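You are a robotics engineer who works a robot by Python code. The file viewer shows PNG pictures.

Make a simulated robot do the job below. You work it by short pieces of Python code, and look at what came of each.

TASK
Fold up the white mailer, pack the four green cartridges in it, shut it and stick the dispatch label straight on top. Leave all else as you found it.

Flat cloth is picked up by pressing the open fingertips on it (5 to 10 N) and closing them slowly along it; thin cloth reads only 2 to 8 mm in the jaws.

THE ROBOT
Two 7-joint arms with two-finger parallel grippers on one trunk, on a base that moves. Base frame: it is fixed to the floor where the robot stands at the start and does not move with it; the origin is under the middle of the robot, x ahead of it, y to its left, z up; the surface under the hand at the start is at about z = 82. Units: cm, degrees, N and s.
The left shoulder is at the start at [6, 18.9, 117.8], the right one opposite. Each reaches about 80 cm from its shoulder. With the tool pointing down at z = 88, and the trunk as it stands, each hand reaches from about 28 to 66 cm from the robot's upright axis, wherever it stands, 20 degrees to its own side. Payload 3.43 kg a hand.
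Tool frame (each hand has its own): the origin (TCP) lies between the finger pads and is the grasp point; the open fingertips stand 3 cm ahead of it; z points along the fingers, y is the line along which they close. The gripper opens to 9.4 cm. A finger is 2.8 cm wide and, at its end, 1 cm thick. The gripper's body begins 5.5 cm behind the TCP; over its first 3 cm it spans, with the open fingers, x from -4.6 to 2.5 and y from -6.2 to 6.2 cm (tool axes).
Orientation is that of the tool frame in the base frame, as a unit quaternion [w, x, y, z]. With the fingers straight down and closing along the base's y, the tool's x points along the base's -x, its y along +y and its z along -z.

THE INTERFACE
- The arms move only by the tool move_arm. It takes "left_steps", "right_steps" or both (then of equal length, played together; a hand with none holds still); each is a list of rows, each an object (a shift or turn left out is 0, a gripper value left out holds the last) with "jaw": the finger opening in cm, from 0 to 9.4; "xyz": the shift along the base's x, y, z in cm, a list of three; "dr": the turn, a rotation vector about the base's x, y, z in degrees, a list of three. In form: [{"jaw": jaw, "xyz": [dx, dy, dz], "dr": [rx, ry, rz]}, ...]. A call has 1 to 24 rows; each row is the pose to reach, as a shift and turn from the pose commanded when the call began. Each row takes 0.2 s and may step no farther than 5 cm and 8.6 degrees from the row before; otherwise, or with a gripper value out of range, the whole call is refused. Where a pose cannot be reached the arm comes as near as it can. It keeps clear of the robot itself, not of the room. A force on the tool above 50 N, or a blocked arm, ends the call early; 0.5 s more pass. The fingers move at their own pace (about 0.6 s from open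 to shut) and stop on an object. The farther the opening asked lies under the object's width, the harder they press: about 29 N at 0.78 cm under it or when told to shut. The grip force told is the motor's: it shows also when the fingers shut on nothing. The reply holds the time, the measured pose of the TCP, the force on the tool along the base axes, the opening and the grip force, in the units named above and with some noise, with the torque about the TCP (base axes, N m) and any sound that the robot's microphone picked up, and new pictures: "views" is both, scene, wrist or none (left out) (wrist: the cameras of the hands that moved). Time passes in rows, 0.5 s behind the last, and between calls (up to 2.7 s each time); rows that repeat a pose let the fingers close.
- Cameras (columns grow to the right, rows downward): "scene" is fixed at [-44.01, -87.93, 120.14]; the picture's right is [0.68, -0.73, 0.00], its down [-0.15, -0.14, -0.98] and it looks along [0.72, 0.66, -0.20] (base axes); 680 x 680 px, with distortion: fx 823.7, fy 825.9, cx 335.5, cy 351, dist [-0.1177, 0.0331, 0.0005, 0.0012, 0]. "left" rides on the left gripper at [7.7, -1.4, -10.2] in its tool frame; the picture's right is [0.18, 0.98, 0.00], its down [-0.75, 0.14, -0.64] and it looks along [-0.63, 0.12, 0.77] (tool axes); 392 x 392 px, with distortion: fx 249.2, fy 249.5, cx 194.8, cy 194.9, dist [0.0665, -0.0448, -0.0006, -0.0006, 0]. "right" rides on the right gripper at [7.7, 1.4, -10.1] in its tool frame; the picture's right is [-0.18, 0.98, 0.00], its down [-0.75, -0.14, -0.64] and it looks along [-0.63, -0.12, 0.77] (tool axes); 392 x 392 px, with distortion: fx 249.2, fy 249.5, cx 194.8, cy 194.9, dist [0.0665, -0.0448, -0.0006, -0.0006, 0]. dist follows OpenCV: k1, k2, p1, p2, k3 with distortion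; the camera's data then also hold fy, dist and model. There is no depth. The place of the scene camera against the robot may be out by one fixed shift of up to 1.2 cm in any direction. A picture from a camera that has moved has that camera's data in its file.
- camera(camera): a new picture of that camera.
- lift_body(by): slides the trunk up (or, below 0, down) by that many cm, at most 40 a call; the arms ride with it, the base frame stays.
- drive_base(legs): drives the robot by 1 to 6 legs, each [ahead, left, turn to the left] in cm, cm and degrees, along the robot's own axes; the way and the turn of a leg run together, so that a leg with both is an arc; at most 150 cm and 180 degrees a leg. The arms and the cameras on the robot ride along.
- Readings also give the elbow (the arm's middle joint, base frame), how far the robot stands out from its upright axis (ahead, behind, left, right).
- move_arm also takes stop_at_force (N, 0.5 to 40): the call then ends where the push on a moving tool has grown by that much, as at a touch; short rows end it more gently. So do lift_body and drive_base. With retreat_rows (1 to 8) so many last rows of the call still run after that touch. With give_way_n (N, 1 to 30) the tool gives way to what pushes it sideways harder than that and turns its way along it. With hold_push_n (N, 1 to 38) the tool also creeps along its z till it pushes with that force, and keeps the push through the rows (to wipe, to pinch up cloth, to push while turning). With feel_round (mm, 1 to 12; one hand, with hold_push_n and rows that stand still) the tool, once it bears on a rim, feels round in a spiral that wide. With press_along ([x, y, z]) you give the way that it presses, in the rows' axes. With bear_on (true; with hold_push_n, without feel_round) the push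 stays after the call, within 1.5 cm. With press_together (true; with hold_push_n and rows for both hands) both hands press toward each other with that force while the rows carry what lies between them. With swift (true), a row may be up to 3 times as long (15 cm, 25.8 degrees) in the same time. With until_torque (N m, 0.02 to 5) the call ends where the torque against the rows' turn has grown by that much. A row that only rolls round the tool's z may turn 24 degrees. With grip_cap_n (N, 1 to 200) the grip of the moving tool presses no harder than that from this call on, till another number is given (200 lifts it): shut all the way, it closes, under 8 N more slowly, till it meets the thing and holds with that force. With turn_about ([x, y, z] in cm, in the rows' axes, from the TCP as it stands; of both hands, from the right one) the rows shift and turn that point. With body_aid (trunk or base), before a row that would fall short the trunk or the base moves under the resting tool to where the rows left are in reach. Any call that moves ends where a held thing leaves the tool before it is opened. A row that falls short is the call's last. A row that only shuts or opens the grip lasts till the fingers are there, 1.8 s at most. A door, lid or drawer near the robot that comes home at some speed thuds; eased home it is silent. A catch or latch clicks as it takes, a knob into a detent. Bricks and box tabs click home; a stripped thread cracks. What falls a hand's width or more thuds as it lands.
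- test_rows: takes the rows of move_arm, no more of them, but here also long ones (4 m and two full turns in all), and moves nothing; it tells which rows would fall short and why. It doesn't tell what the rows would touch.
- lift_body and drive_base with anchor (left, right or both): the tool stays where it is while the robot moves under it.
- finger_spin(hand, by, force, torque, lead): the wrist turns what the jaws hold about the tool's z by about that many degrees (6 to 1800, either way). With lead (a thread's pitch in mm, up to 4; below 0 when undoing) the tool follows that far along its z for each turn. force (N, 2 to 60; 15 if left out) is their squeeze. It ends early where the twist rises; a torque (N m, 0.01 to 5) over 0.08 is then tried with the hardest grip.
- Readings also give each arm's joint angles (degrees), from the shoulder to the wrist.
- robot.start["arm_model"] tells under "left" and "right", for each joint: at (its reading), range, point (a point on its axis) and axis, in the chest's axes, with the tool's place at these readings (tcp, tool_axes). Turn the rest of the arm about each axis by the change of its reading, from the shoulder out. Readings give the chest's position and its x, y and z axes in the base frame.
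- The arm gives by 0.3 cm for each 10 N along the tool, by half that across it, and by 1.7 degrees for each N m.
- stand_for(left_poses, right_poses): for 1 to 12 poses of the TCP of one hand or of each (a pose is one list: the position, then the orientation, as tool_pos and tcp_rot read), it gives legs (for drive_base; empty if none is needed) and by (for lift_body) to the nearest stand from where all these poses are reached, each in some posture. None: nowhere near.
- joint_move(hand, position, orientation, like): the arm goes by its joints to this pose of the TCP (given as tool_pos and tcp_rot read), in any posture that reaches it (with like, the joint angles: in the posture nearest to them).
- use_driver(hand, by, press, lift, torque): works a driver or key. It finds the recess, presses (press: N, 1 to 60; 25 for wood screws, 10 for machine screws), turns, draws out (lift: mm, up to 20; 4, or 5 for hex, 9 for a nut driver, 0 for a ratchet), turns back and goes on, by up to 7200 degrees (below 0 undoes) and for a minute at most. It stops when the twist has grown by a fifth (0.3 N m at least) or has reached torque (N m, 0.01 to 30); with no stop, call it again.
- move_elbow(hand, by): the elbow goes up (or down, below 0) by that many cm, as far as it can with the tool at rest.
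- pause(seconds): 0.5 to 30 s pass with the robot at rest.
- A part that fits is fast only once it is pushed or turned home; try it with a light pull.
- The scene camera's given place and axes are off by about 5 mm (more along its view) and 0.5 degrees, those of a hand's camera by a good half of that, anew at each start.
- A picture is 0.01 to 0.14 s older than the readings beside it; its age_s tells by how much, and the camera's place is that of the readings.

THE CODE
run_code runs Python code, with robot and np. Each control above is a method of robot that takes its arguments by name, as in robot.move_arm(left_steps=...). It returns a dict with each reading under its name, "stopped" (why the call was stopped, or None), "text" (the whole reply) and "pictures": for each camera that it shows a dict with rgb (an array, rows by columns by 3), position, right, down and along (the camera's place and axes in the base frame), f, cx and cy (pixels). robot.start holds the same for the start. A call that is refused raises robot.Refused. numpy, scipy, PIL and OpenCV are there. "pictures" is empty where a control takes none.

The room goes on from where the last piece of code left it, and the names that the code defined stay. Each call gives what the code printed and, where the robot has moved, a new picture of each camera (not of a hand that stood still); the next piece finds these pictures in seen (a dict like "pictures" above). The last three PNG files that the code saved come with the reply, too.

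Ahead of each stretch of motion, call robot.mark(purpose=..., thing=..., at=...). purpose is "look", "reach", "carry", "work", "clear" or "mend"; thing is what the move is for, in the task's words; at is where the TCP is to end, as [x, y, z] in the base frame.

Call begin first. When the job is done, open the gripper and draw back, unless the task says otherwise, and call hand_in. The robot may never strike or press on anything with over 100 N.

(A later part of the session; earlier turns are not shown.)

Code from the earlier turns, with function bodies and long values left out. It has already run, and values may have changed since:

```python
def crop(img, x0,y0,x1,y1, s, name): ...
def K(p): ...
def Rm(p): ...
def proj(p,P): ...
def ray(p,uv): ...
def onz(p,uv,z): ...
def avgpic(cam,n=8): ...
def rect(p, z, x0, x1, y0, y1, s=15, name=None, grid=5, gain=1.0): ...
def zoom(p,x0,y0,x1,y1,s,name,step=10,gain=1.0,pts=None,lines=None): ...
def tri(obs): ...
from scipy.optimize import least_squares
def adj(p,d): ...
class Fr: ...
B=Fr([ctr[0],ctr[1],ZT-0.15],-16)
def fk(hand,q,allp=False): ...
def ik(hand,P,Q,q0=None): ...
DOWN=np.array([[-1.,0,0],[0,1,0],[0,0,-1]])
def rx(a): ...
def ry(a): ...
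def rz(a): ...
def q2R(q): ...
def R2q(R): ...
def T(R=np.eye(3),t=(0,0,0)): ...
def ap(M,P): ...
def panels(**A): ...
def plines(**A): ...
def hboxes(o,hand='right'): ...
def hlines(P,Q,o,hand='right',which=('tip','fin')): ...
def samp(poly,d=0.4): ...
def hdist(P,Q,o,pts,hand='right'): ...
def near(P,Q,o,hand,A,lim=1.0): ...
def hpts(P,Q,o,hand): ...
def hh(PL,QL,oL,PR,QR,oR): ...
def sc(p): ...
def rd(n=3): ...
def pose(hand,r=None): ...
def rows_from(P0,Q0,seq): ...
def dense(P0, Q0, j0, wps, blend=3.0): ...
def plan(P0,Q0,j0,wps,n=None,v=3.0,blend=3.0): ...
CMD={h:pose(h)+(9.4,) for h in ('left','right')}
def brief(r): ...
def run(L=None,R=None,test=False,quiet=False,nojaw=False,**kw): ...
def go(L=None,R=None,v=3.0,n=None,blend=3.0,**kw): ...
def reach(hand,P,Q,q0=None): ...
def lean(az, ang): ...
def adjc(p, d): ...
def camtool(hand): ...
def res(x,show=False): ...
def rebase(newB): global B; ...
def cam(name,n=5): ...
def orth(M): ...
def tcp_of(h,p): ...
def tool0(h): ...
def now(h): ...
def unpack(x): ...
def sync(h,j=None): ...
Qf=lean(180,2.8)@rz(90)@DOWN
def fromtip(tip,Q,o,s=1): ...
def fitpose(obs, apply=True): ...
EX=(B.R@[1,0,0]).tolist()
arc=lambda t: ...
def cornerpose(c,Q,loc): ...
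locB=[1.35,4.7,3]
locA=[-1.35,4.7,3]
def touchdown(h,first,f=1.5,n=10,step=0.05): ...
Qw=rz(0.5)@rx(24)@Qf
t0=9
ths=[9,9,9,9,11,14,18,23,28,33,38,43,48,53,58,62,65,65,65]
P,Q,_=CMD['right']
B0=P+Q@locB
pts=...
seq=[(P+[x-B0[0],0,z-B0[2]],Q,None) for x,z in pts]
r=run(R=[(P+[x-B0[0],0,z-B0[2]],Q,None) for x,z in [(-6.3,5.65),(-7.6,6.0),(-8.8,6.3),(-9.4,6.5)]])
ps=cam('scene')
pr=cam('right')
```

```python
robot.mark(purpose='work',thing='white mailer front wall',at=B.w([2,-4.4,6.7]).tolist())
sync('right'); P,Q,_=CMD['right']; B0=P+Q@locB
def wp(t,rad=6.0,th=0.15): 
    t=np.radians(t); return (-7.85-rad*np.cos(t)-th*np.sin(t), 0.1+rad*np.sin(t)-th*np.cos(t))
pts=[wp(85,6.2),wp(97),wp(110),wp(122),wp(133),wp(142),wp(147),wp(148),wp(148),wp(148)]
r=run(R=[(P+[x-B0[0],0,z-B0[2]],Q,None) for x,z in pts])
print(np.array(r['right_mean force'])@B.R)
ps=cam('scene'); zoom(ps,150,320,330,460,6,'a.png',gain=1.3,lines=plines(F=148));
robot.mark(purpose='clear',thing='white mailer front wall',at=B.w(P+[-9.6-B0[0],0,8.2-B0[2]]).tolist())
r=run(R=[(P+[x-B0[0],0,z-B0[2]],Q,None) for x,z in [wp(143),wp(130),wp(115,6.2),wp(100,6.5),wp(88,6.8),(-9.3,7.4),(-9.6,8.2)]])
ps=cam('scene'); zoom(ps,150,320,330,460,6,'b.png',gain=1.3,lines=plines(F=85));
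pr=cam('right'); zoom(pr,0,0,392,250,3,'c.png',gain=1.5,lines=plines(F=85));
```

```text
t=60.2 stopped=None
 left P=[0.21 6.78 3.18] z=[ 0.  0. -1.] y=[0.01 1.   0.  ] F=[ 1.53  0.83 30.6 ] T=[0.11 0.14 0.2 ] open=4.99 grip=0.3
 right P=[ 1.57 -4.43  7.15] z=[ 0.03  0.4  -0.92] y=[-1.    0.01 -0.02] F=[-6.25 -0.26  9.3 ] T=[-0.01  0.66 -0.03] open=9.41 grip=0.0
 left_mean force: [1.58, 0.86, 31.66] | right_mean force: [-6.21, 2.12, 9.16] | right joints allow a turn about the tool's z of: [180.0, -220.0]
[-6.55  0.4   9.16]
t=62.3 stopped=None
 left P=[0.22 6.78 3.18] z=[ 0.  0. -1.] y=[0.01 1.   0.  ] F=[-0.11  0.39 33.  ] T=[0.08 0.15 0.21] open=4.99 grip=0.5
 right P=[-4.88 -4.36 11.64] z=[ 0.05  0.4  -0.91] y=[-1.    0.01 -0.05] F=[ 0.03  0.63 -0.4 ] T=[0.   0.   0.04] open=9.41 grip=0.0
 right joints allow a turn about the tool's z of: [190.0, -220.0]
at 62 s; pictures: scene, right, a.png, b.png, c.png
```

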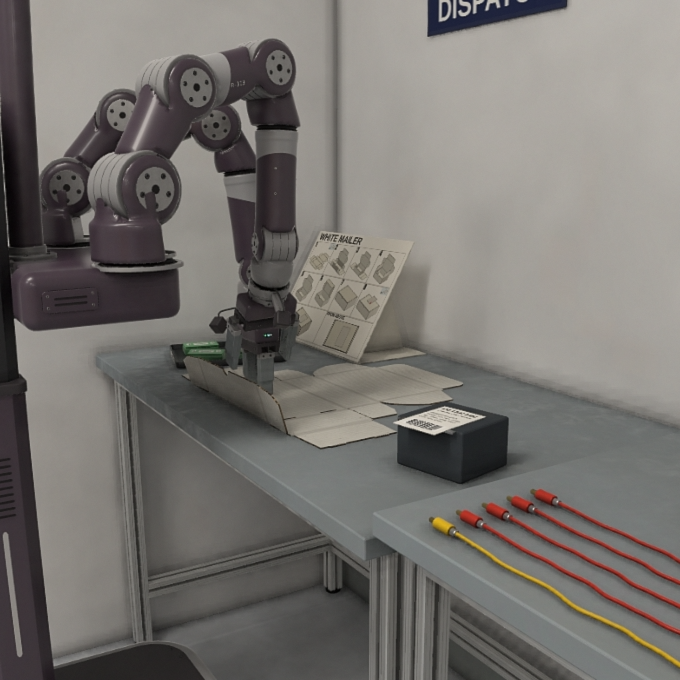

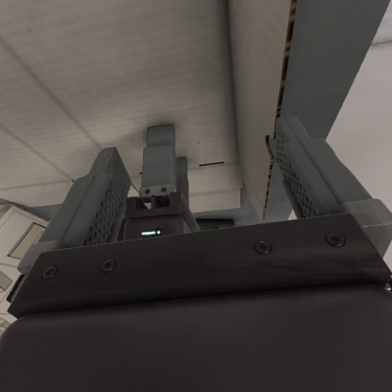

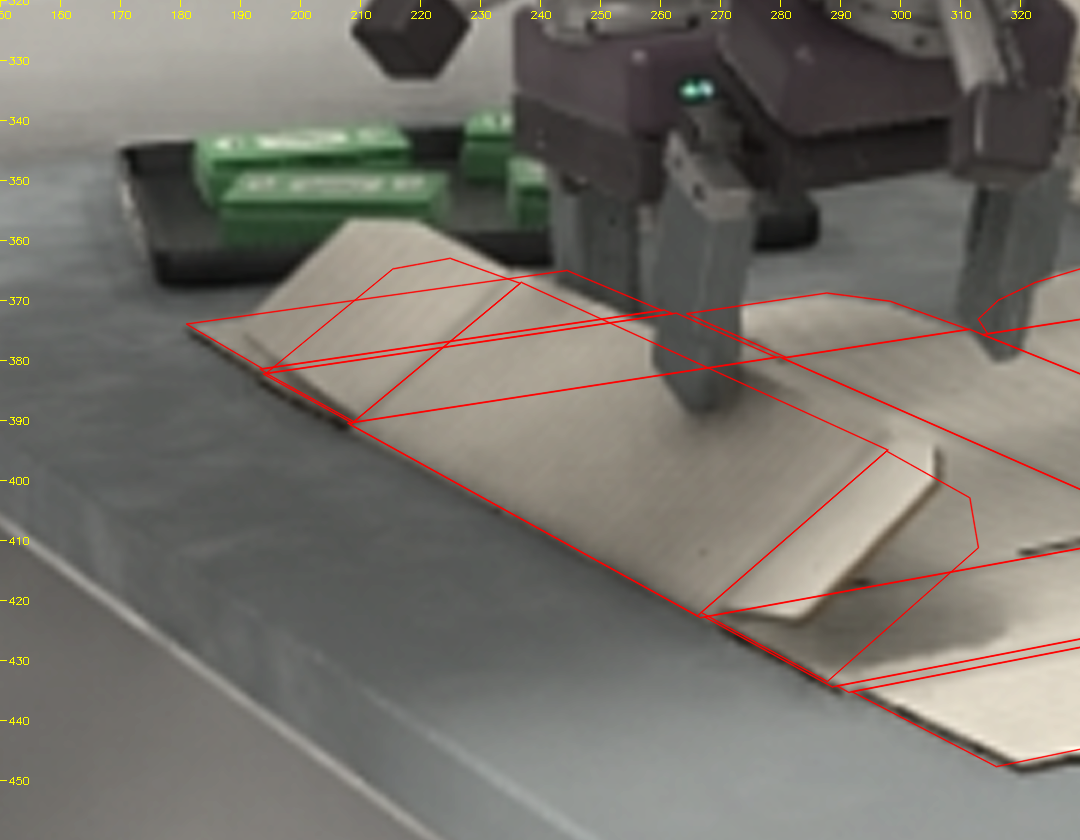

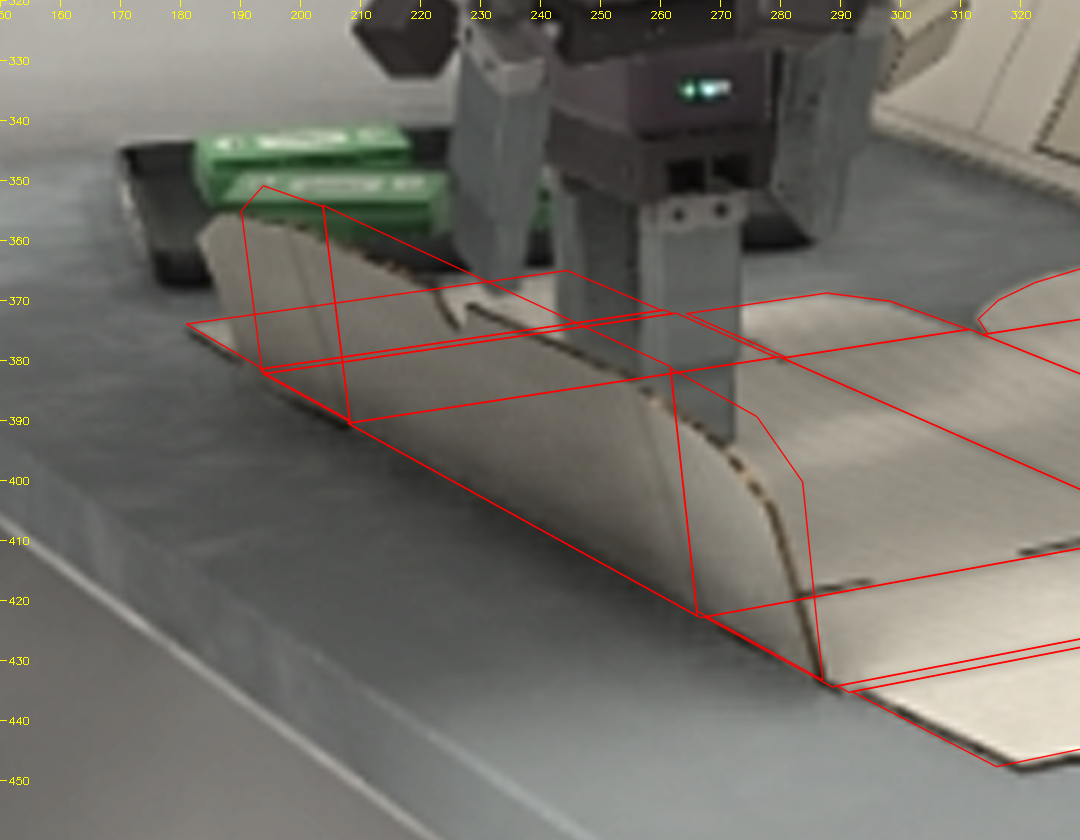

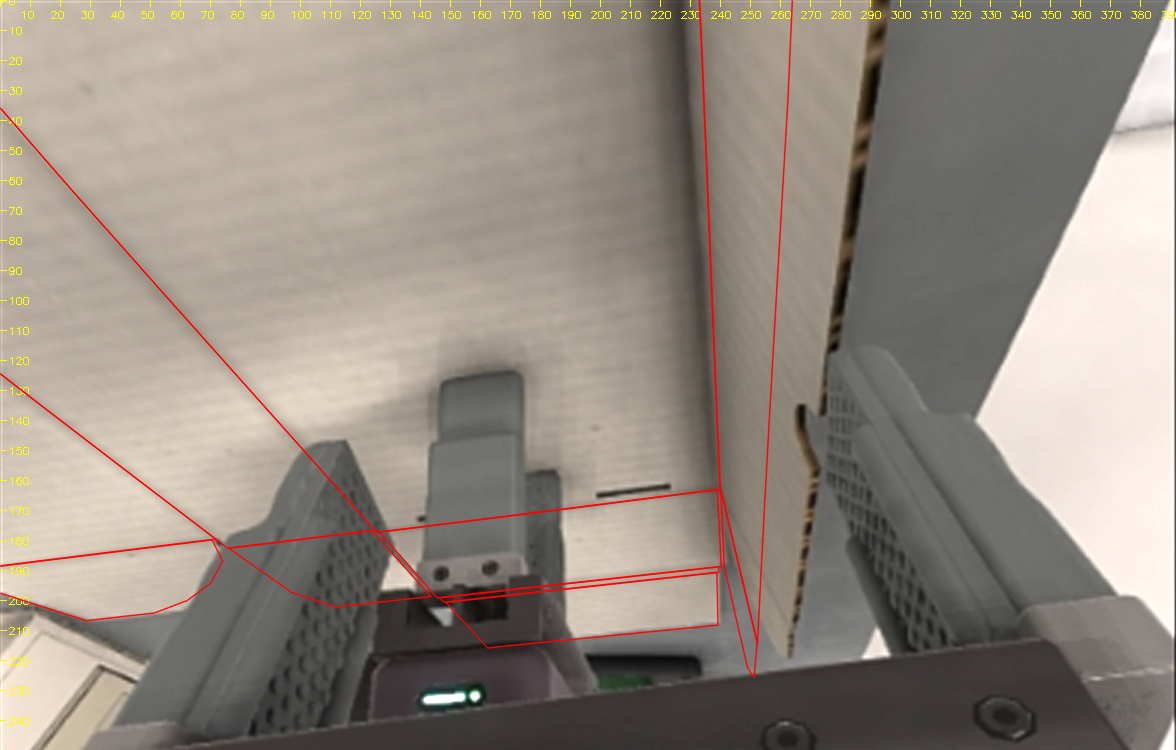

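```python
ps=cam('scene',8); pr=cam('right'); pl=cam('left')
zoom(ps,240,350,470,460,5.5,'a.png',gain=1.3,lines=plines(F=74)); zoom(pl,150,0,392,270,4,'b.png',gain=1.5,lines=plines(F=74)); zoom(ps,240,350,470,460,5.5,'c.png',gain=1.3);
print(onz(pr,[(289,0),(275,130),(262.5,217)],7.15))
```

```text
[[-9.62 -9.65  7.15]
 [-9.85 -2.03  7.15]
 [-9.94 14.42  7.15]]
at 62 s; pictures: a.png, b.png, c.png
```

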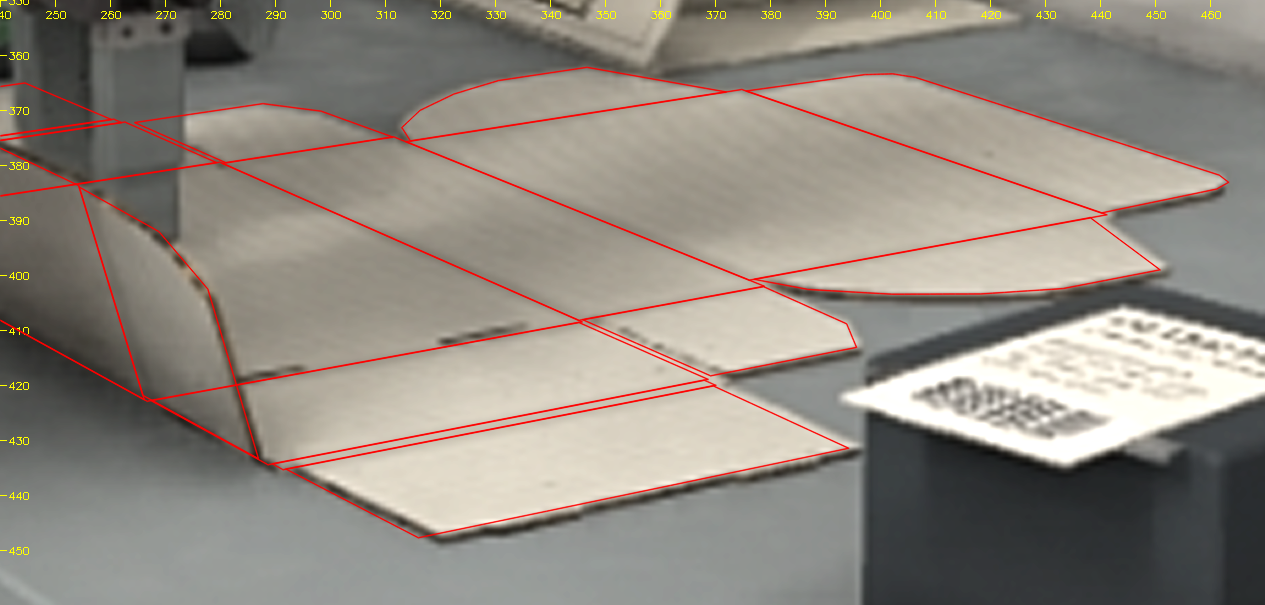

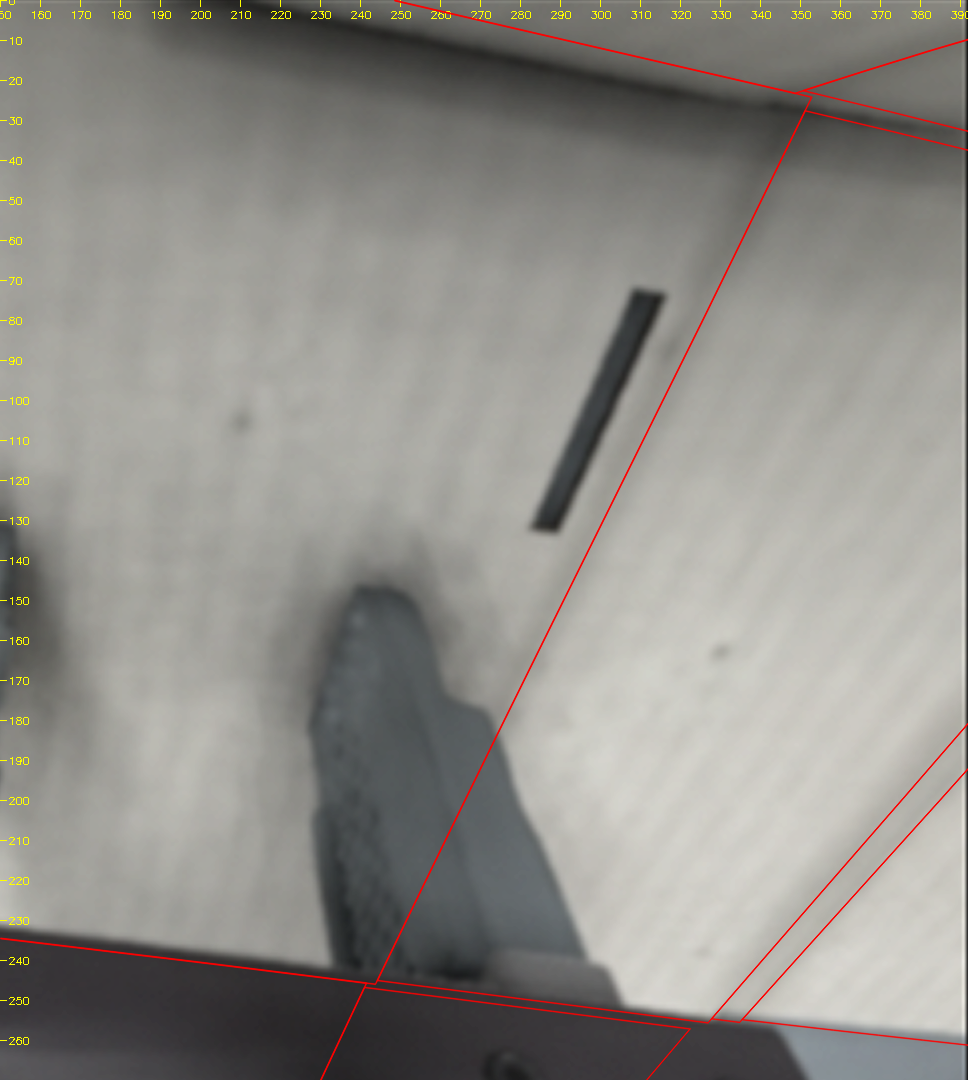

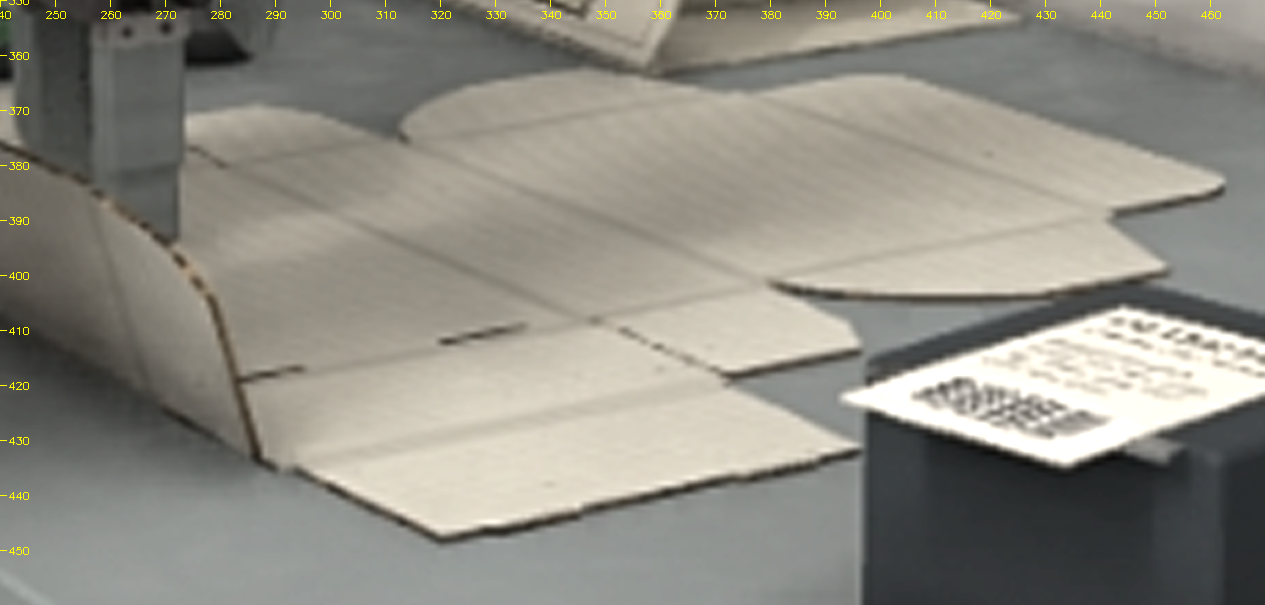

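```python
zt=0.13
fitpose([(pl,(-5.79,11.93,zt),(312.3,72.6)),(pl,(-2.56,11.93,zt),(286,132.5)),(pr,(-5.79,11.93,zt),(223,162)),(pr,(-2.56,11.93,zt),(199,165)),
 (ps,(2.56,-11.93,zt),(319.8,412.2)),(ps,(5.79,-11.93,zt),(335.5,409)),(ps,(-2.56,-11.93,zt),(295.2,416.8)),(ps,(-7.33,-28.05,zt),(320,447.3)),(ps,(7.33,-28.05,zt),(396.3,431.5)),(ps,(8.08,-12.32,zt),(347.5,408))])
sync('right',9.4); sync('left')
QY=rz(90)@DOWN
def tipP(x,y,z,Q): return np.array([x,y,z],float)-Q@np.array([0,0,3.])
XW=-7.95
wps=[(tipP(-7.8,-3.3,8.6,rx(14)@QY),rx(14)@QY,7),(tipP(-8.6,-3.2,6.0,rx(3)@QY),rx(3)@QY,4.8),(tipP(-8.2,-3.2,3.0,QY),QY,2.8),(tipP(XW,-3.2,0.7,QY),QY,1.2)]
robot.mark(purpose='reach',thing='white mailer front wall',at=B.w(wps[-1][0]).tolist())
t=go(R=wps,n=11,blend=1.0,test=True)
if 'short' not in t['text']:
    r=go(R=wps,n=11,blend=1.0)
    pr=cam('right'); zoom(pr,0,0,392,250,3,'c.png',gain=1.5,lines=plines(F=88)); print(now('right'))
```

```text
shift [ 0.11 -0.18  0.72] res [ 0.13 -0.08 -0.17 -0.01 -0.05 -0.22 -0.52  0.13  0.14 -0.01 -0.2   0.31 -0.35  0.08  0.22  0.05  0.02 -0.45 -0.32 -0.18]
every row is in reach
t=64.5 stopped=stopped in row 9 (right hand): the force on the tool passed its limit at 72 N (the readings are from after the stop); the commanded pose is now the measured one
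 left P=[0.08 7.03 3.28] z=[ 0.  0. -1.] y=[0.02 1.   0.  ] F=[0.58 0.15 2.9 ] T=[-0.    0.04  0.02] open=5.00 grip=0.0
 right P=[-8.31 -3.29  7.74] z=[-0.01  0.03 -1.  ] y=[-1.   -0.    0.01] F=[-1.58  0.11  2.7 ] T=[-0.05  0.06 -0.01] open=2.64 grip=0.0
 right joints allow a turn about the tool's z of: [180.0, -130.0] | stops so far: 1, the hardest at 72 N | stopped in row 9 (right hand): the force on the tool passed its limit at 72 N (the readings are from after the stop); the commanded pose is now the measured one
(array([-8.4 , -3.07,  7.94]), array([[ 0.  , -1.  , -0.01],
       [-1.  , -0.  ,  0.03],
       [-0.03,  0.01, -1.  ]]))
at 65 s; hardest force stop 72 N; pictures: scene, right, c.png
```

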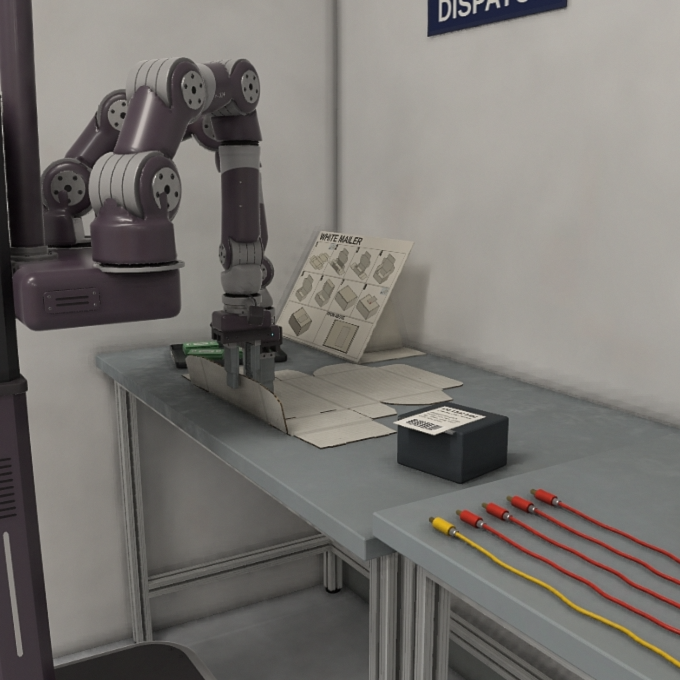

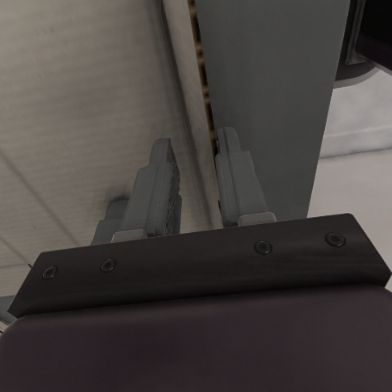

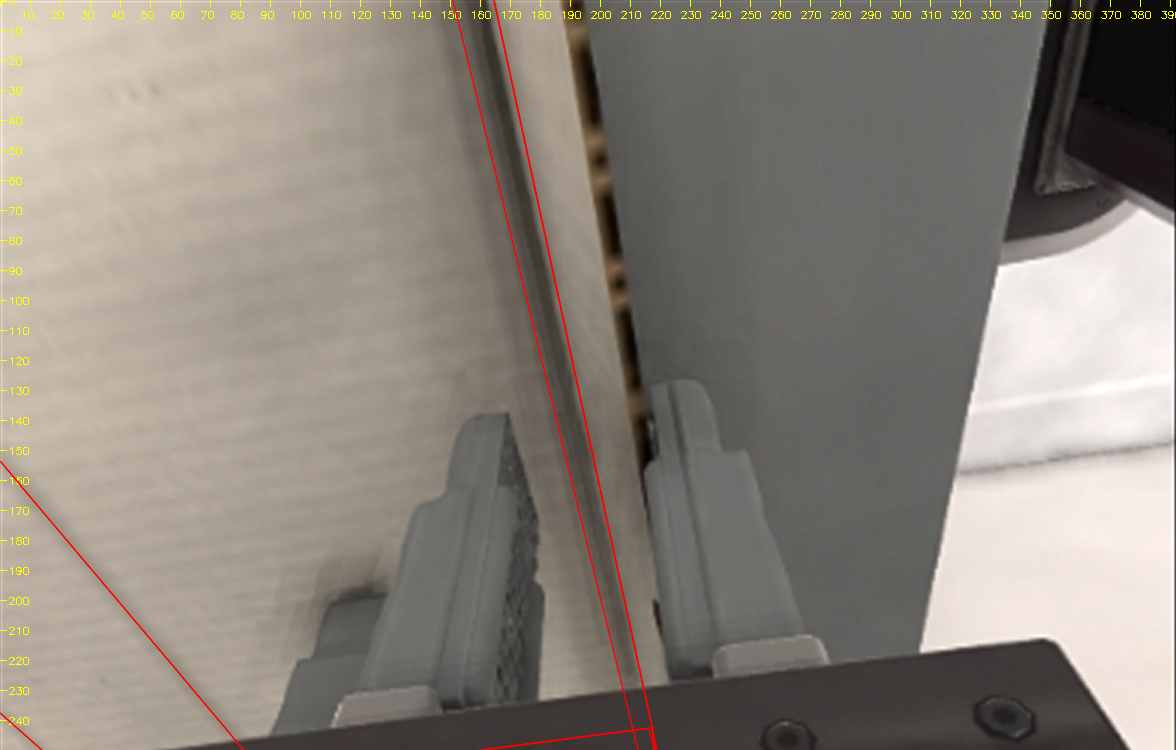

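```python
sync('right',2.64); sync('left')
robot.mark(purpose='mend',thing='white mailer front wall',at=B.w(tipP(XW,-3.2,5.0,QY)).tolist())
r=go(R=[(tipP(XW,-3.2,5.05,QY),QY,0.9)],n=3,stop_at_force=10)
P,Q,_=CMD['right']
r=run(R=[(P,Q,0)])
pr=cam('right'); zoom(pr,100,60,300,250,5,'c.png',gain=1.5); print(now('right'))
ps=cam('scene',8); zoom(ps,150,320,400,460,5,'a.png',gain=1.3,lines=plines(F=90));
```

```text
t=65.5 stopped=stopped in row 2 (right hand): the force on the tool changed by as much as was asked; the commanded pose now lies on the row's line, as far along as the tool got
 left P=[-0.01  7.02  3.27] z=[ 0.  0. -1.] y=[0.02 1.   0.  ] F=[ 0.4  -0.72 -0.1 ] T=[-0.02 -0.01 -0.05] open=5.00 grip=0.0
 right P=[-8.34 -3.22  8.  ] z=[-0.01  0.02 -1.  ] y=[-1.    0.    0.01] F=[-1.66  1.22  4.9 ] T=[-0.04 -0.01  0.02] open=1.28 grip=0.5
 right joints allow a turn about the tool's z of: [180.0, -130.0] | stops so far: 1, the hardest at 72 N | stopped in row 2 (right hand): the force on the tool changed by as much as was asked; the commanded pose now lies on the row's line, as far along as the tool got
t=66.1 stopped=None
 left P=[0.02 7.02 3.24] z=[ 0. -0. -1.] y=[ 0.02  1.   -0.  ] F=[0.19 0.46 0.2 ] T=[-0.01 -0.01  0.  ] open=5.00 grip=0.0
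 right P=[-8.14 -3.15  8.07] z=[-0.    0.02 -1.  ] y=[-1.  0.  0.] F=[ 1.58 -0.52  5.9 ] T=[-0.01 -0.13  0.  ] open=0.27 grip=28.9
 left_mean force: [0.17, -0.18, 0.06] | right_mean force: [-0.22, 0.17, 7.27] | right joints allow a turn about the tool's z of: [180.0, -130.0] | stops so far: 1, the hardest at 72 N
(array([-8.3 , -3.18,  8.1 ]), array([[-0.  , -1.  , -0.  ],
       [-1.  ,  0.  ,  0.02],
       [-0.02,  0.  , -1.  ]]))
at 66 s; pictures: scene, right, c.png, a.png
```

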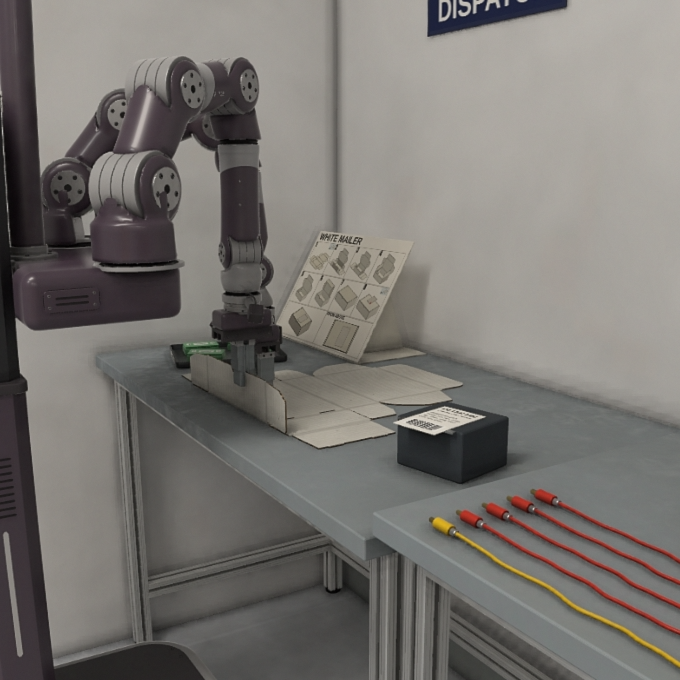

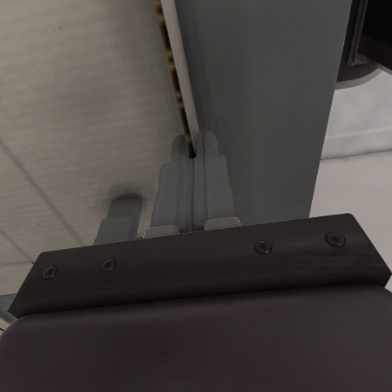

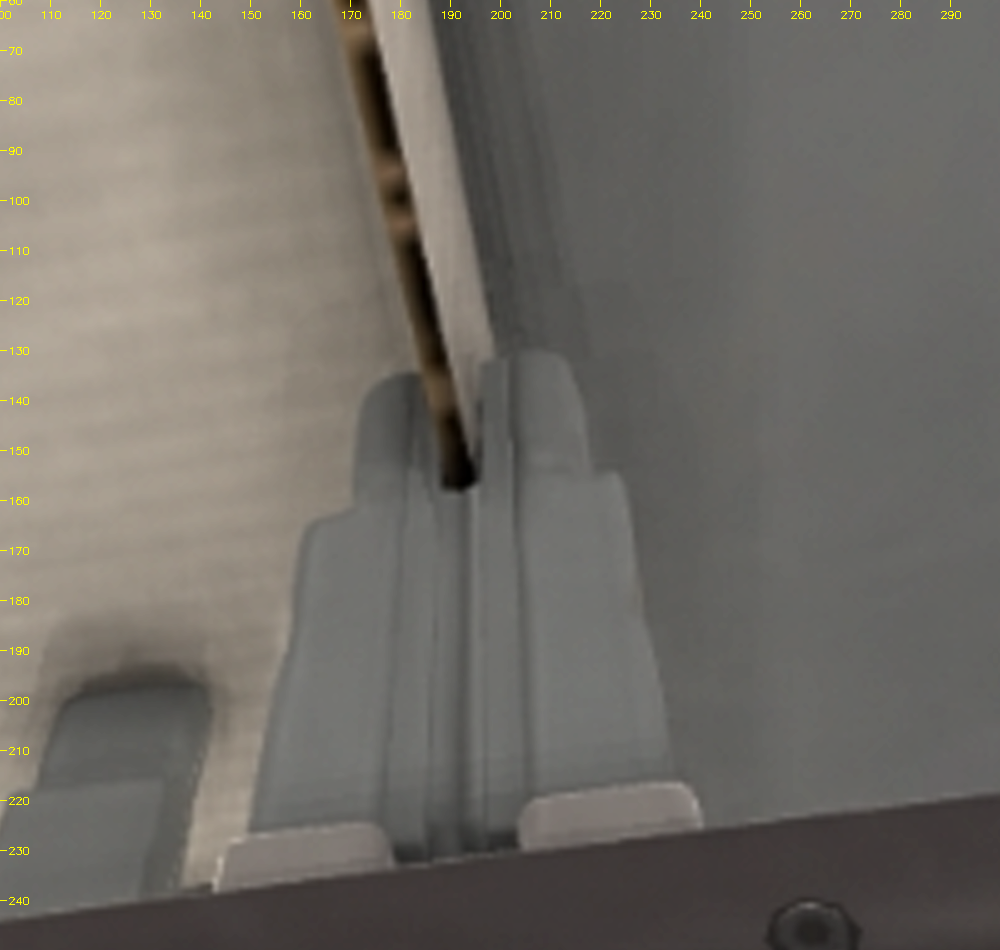

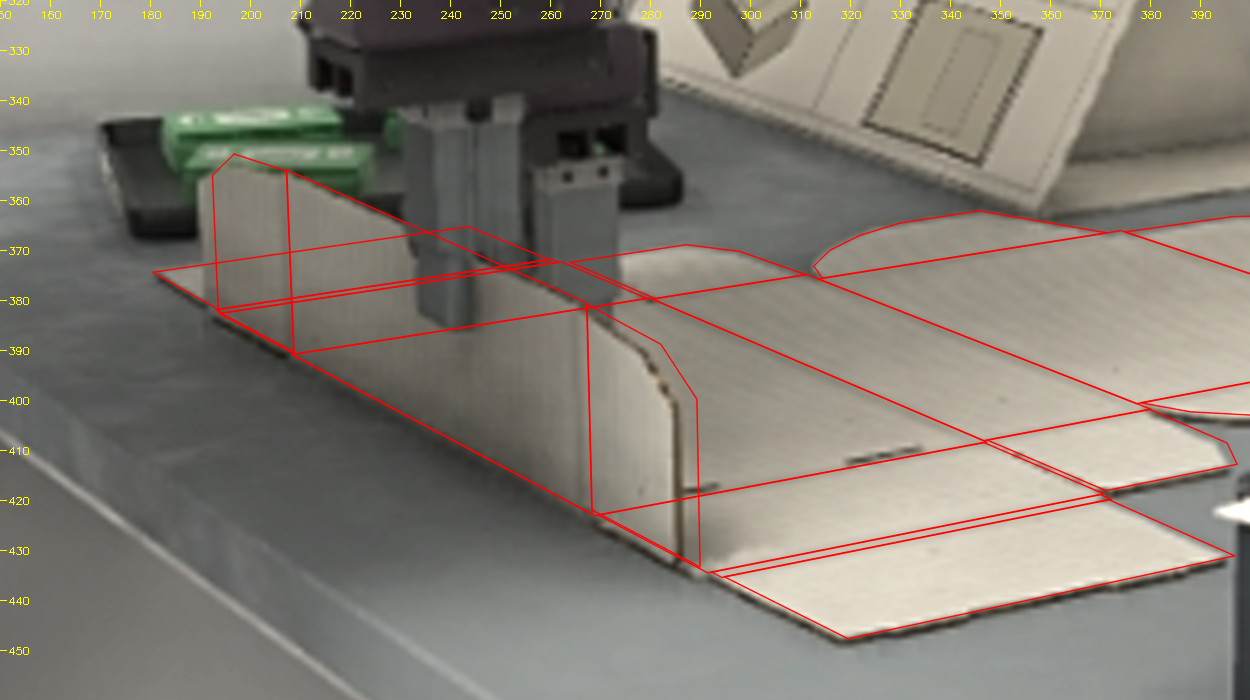

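```python
def hboxes(o,hand='right'):
    s=1 if hand=='right' else -1
    bx=[]
    for k in (1,-1):
        f=lambda a,b:sorted([k*(o/2+a),k*(o/2+b)])
        bx+=[('tip',[-1.35,1.35],f(0,1.0),[0.5,3]),('fin',[-1.45,1.45],f(-0.22,1.55),[-4.4,0.55]),('brk',[-1.45,1.45],f(0.4,1.9),[-5.6,-4.4])]
    bx+=[('body',[-4.6,2.5],[-6.2,6.2],[-10.5,-5.5]),('wrist',[-3.7,3.7],[-3.7,3.7],[-17,-10.5]),('j6',[-4.5,4.5],[-4.5,4.5],[-25,-16]),('cam',[6.3,10.5],sorted([s*-0.4,s*3.4]),[-13.2,-9])]
    return bx
def about(P,Q,c,R): c=np.array(c,float); return c+R@(P-c),R@Q
sync('left',5); sync('right',0)
PRh,QRh,_=CMD['right']
def padpose(pt,Q,o,s=1,ov=0.0,x=0.0): return np.array(pt,float)-Q@np.array([x,s*o/2,3-ov])
QLr=lean(90,35)@DOWN
pre=padpose([13.0,21.6,1.6],QLr,4.5)
Lw=[(np.array([1.0,8.5,8.5]),DOWN,5),(padpose([10,20,5.5],lean(90,25)@DOWN,4.5),lean(90,25)@DOWN,4.5),(pre,QLr,4.5)]
Ls=plan(*CMD['left'],Lw,n=12,blend=2)
Rs=[about(PRh,QRh,[0,-12.5,0],rx(a))+(None,) for a in [0,0,0,0.4,1,1.7,2.4,3,3.5,3.9,4,4]]
t=run(Ls,Rs,test=True)
if 'short' not in t['text']:
    robot.mark(purpose='reach',thing='white mailer back left ear',at=B.w(pre).tolist())
    r=run(Ls,Rs)
    Mt=T(rx(4),np.array([0,-12.5,0])-rx(4)@np.array([0,-12.5,0]))
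    tl=[ap(Mt,l) for l in plines(F=90)]
    pl=cam('left'); zoom(pl,0,0,392,270,3,'b.png',gain=1.4,lines=tl)
    ps=cam('scene',8); zoom(ps,150,310,480,460,4,'a.png',gain=1.3,lines=tl);
```

```text
every row is in reach
t=69.6 stopped=None
 left P=[13.07 21.43  5.29] z=[-0.   -0.57 -0.82] y=[ 0.    0.82 -0.57] F=[-0.62  1.18  0.3 ] T=[ 0.   -0.01  0.03] open=4.53 grip=0.0
 right P=[-8.04 -3.65  8.59] z=[-0.    0.07 -1.  ] y=[-1.  0.  0.] F=[0.51 0.03 2.5 ] T=[-0.55 -0.07  0.  ] open=0.26 grip=28.7
 left joints allow a turn about the tool's z of: [120.0, -230.0] | right joints allow a turn about the tool's z of: [210.0, -270.0] | stops so far: 1, the hardest at 72 N
at 70 s; pictures: scene, right, left, b.png, a.png
```

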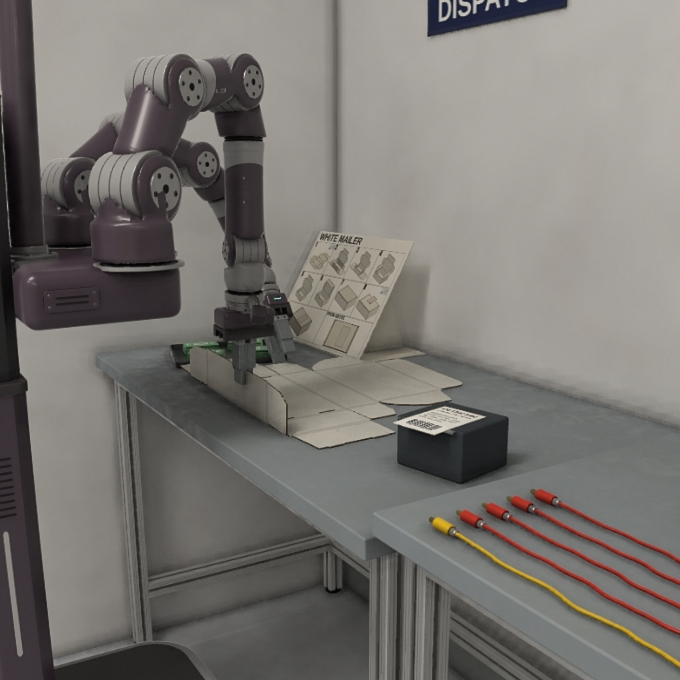

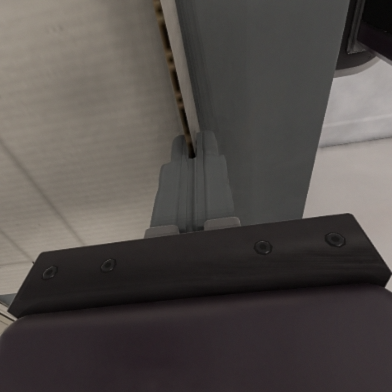

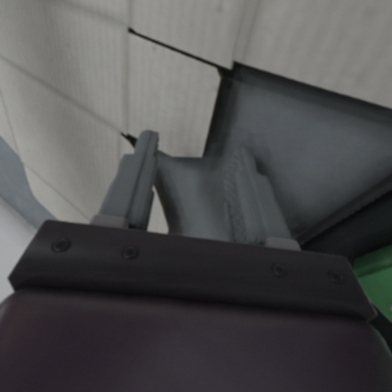

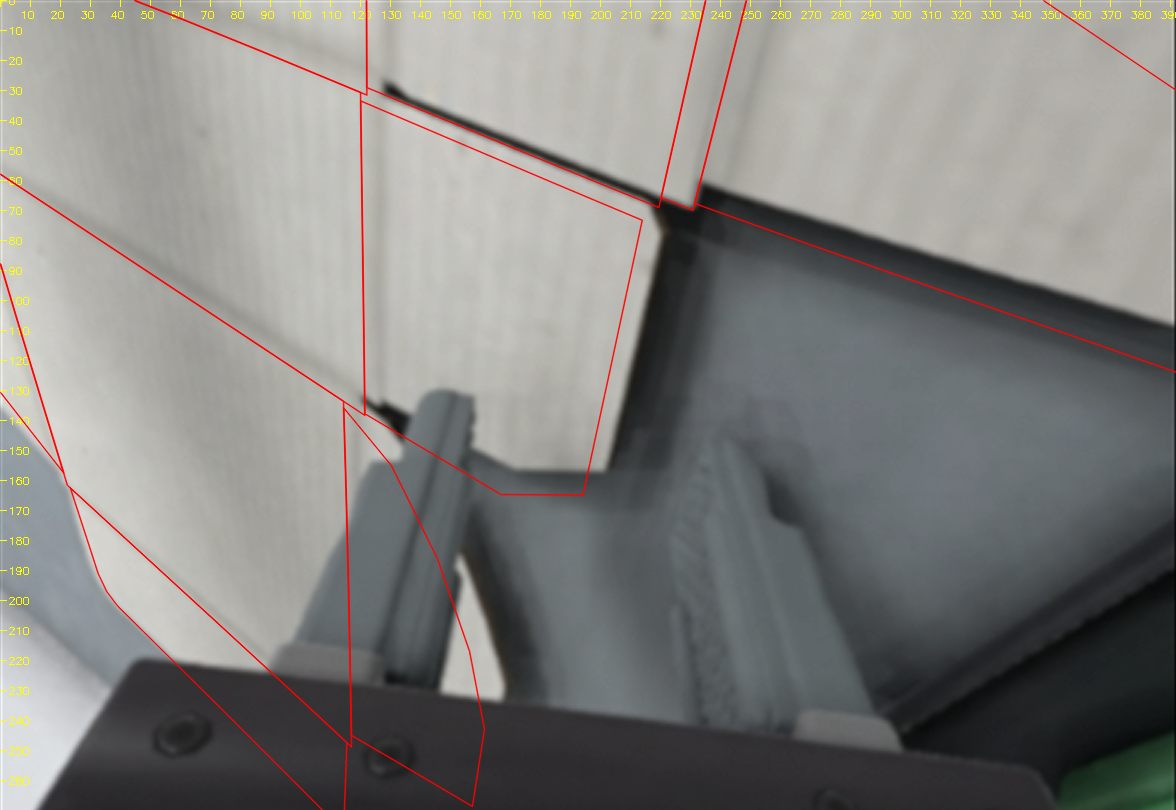

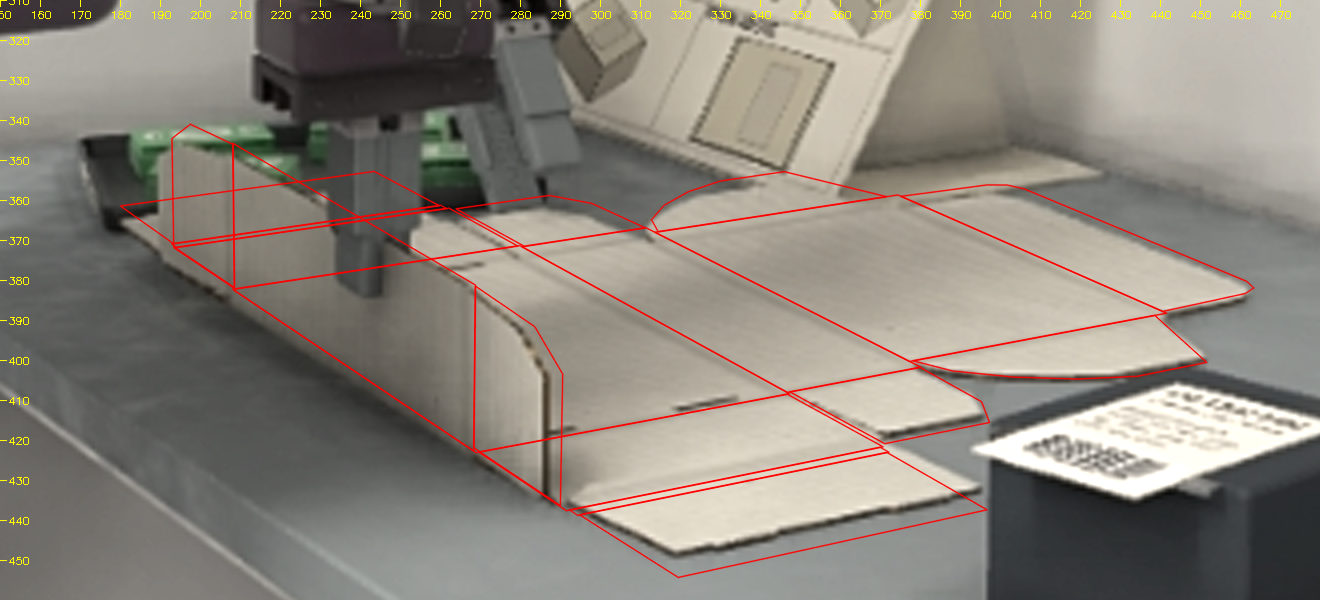

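```python
def fitroll(obs,flat,piv=-12.5):
    def f(x):
        F=Fr([x[0],x[1],0],x[2]); c=np.array([0,piv,0])
        return np.concatenate([proj(p,F.w(c+rx(x[3])@(np.array(P)-c)))[0]-uv for p,P,uv in obs]+[proj(p,F.w(P))[0]-uv for p,P,uv in flat])
    s=least_squares(f,np.zeros(4),loss='soft_l1'); print('shift',s.x,'res',s.fun); return s.x
x=fitroll([(pl,(8.08,12.32,zt),(127.7,28.5)),(pl,(13.61,19.73,zt),(202.5,157)),(pl,(14.88,17.26,zt),(171.5,156.3)),(ps,(2.56,-11.93,zt),(318,412.4)),(ps,(5.79,-11.93,zt),(333.7,409.3)),(ps,(5.79,11.93,zt),(270.5,375.7)),(ps,(8.08,12.32,zt),(279,374.3))],
 [(ps,(-7.33,-28.05,zt),(319,447.3)),(ps,(7.33,-28.05,zt),(394.7,431.5))])
```

```text
shift [-0.26  0.08 -0.02  2.79] res [-0.25 -0.11 -0.32 -0.13  1.    0.16  0.47 -0.22  0.16  0.01 -0.05  0.17  0.42 -0.43 -0.53  0.22  0.04 -0.28]
at 70 s; pictures: none, as the robot has not moved
```

```python
rebase(Fr(B.w([x[0],x[1],0]),B.a+x[2]))
PRh=PRh-[x[0],x[1],0]
sync('left',4.5)
def flap(hinge,out,th,ln,rad,ov,o,Q0=DOWN,s=1,toff=0.08):
    # pose of a hand whose outer pad carries a flap: out = horizontal unit vector from the crease to the flat flap's edge
    out=np.array(out,float); t=np.radians(th); u=out*np.cos(t)+np.array([0,0,np.sin(t)]); n=out*np.sin(t)-np.array([0,0,np.cos(t)])
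    Q=lean(np.degrees(np.arctan2(out[1],out[0])),ln)@Q0
    if th+ln<=90: P=padpose(np.array(hinge)+rad*u+toff*n,Q,o,s,ov)
    else: P=padpose(np.array(hinge)+(rad-ov)*u+toff*n,Q,o,s,0)
    return P,Q,o
XE=13.0
p_in=flap([XE,12.3,0.08+1.21],[0,1,0],2.8,35,7.48,1.05,4.5); print(p_in[0]+p_in[1]@[0,3.25,3])
Ls=plan(*CMD['left'],[(p_in[0]+[0,0.9,0.05],p_in[1],4.5),p_in],n=4,blend=0.4)
hz=[1.0,0.65,0.3,0.05,0,0]; th=[6,11,17,23,28,31]
Ls+=[flap([XE,12.3,0.08+z],[0,1,0],t,35,7.48,1.05,4.5) for z,t in zip(hz,th)]
Rs=[about(PRh,QRh,[0,-12.5,0],rx(a))+(None,) for a in [4,4,4,4,3.2,2,0.9,0.1,0,0]]
Rs[-2]=(PRh-[0,0,0.2],QRh,None); Rs[-1]=(PRh-[0,0,0.35],QRh,None)
robot.mark(purpose='work',thing='white mailer back left ear',at=B.w([XE,4.2,4.5]).tolist())
r=run(Ls,Rs)
pl=cam('left'); zoom(pl,0,0,392,270,3,'b.png',gain=1.4,lines=plines(F=90,KL=31));
```

```text
[13.   19.99  0.14]
t=72.1 stopped=None
 left P=[12.87 18.    6.88] z=[-0.   -0.57 -0.82] y=[ 0.    0.82 -0.57] F=[ 0.45  0.64 -0.9 ] T=[ 0.06  0.02 -0.03] open=4.54 grip=0.7
 right P=[-7.94 -3.23  7.96] z=[-0.    0.03 -1.  ] y=[-1.  0.  0.] F=[-0.66 -4.2  17.9 ] T=[-0.1  -0.04 -0.25] open=0.26 grip=28.6
 left joints allow a turn about the tool's z of: [130.0, -230.0] | right joints allow a turn about the tool's z of: [220.0, -270.0] | stops so far: 1, the hardest at 72 N
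at 72 s; pictures: scene, right, left, b.png
```

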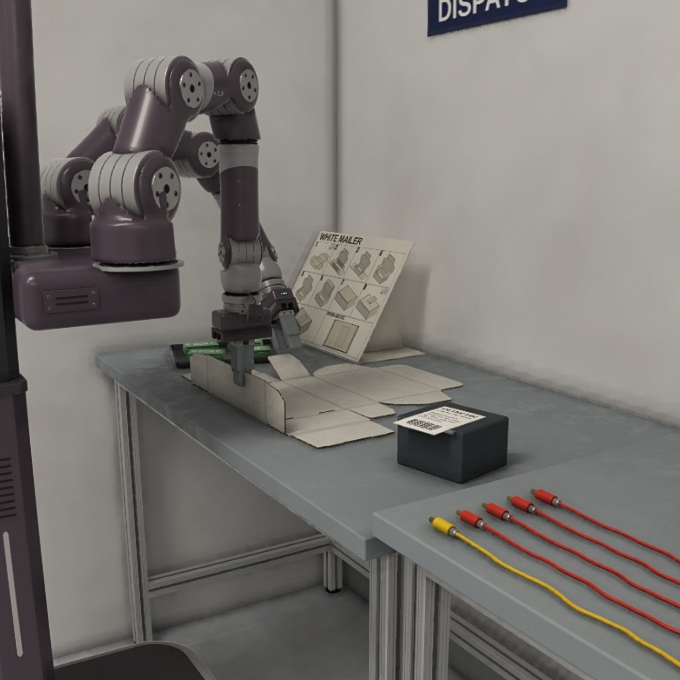

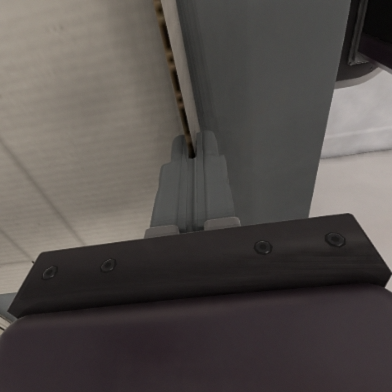

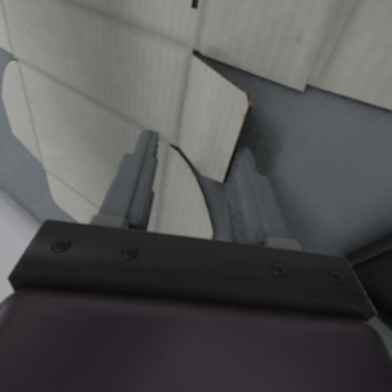

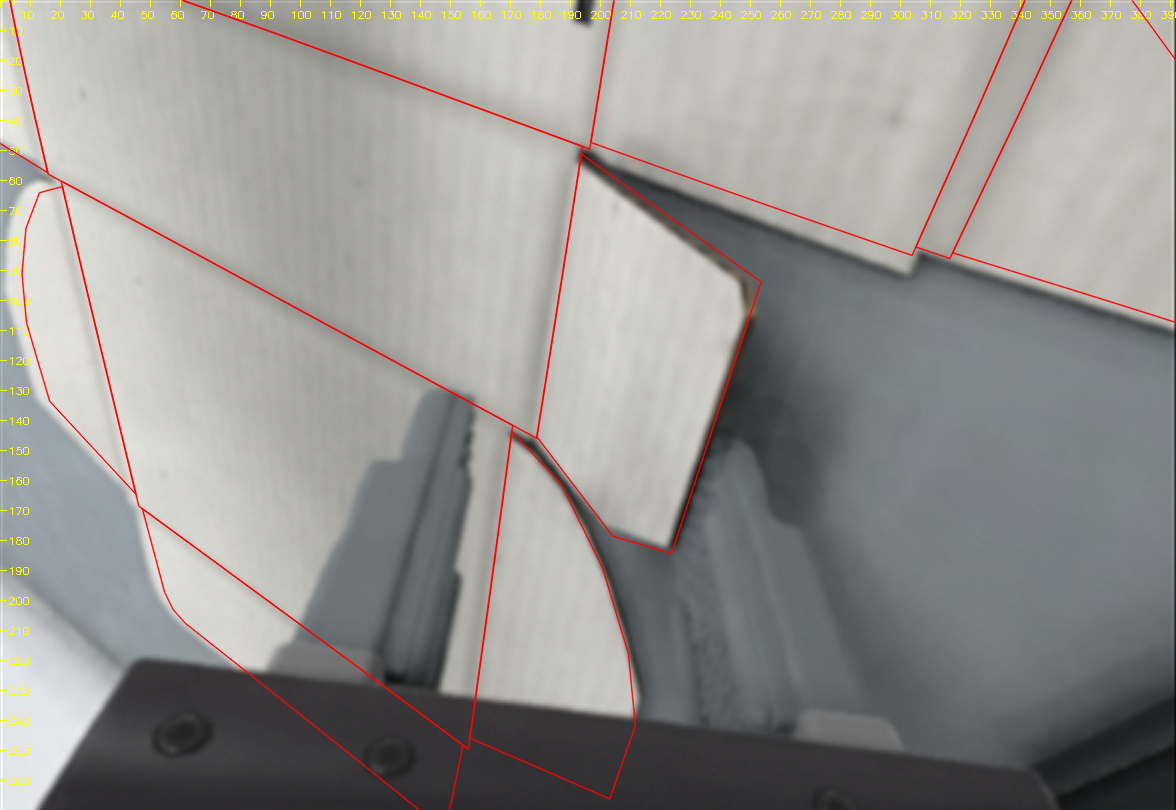

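```python
H=[XE,12.3,0.08]
Ls=[flap(H,[0,1,0],t,ln,7.48,ov,4.5) for t,ln,ov in [(37,34,1.05),(47,30,1.1),(60,24,1.2),(75,17,1.3),(92,10,1.4),(110,4,1.4),(128,0,1.4),(143,0,1.4),(154,0,1.4),(162,0,1.4),(167,0,1.4),(170,0,1.4),(170,0,1.4),(170,0,1.4)]]
r=run(Ls[:8],quiet=True)
r=run(Ls[8:],stop_at_force=12)
pl=cam('left'); zoom(pl,0,0,392,270,3,'a.png',gain=1.4,lines=plines(F=90,KL=170));
Ls=[flap(H,[0,1,0],t,0,7.48,1.4,4.5) for t in (164,150,132,114,98)]+[(tipP(XE,11.6,5.9,DOWN),DOWN,4.5),(tipP(XE,12.25,5.6,DOWN),DOWN,4.5)]
robot.mark(purpose='reach',thing='white mailer back left ear',at=B.w(Ls[-1][0]).tolist())
r=run(Ls)
pl=cam('left'); zoom(pl,0,0,392,270,3,'b.png',gain=1.4,lines=plines(F=90,KL=90));
```

```text
t=76.5 stopped=None
 left P=[13.06  4.    4.38] z=[ 0.01 -0.   -1.  ] y=[-0.  1. -0.] F=[ 0.56 -0.16  1.5 ] T=[ 0.03 -0.03 -0.02] open=4.53 grip=0.0
 right P=[-7.95 -3.23  7.96] z=[-0.    0.02 -1.  ] y=[-1.  0.  0.] F=[-0.33 -0.71 18.3 ] T=[-0.14 -0.07 -0.2 ] open=0.26 grip=29.1
 left_mean force: [-0.12, -0.28, 0.77] | right_mean force: [-0.65, -0.37, 17.96] | left joints allow a turn about the tool's z of: [190.0, -150.0] | stops so far: 1, the hardest at 72 N
t=78.4 stopped=None
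 left P=[13.11 12.27  8.73] z=[ 0. -0. -1.] y=[-0.  1. -0.] F=[ 0.12 -0.07  0.3 ] T=[-0.01  0.01 -0.01] open=4.53 grip=0.0
 right P=[-7.94 -3.23  7.96] z=[-0.    0.02 -1.  ] y=[-1.  0.  0.] F=[ 0.59 -1.09 18.  ] T=[-0.08 -0.07 -0.24] open=0.26 grip=28.7
 left joints allow a turn about the tool's z of: [180.0, -160.0] | stops so far: 1, the hardest at 72 N
at 78 s; pictures: scene, left, a.png, b.png
```

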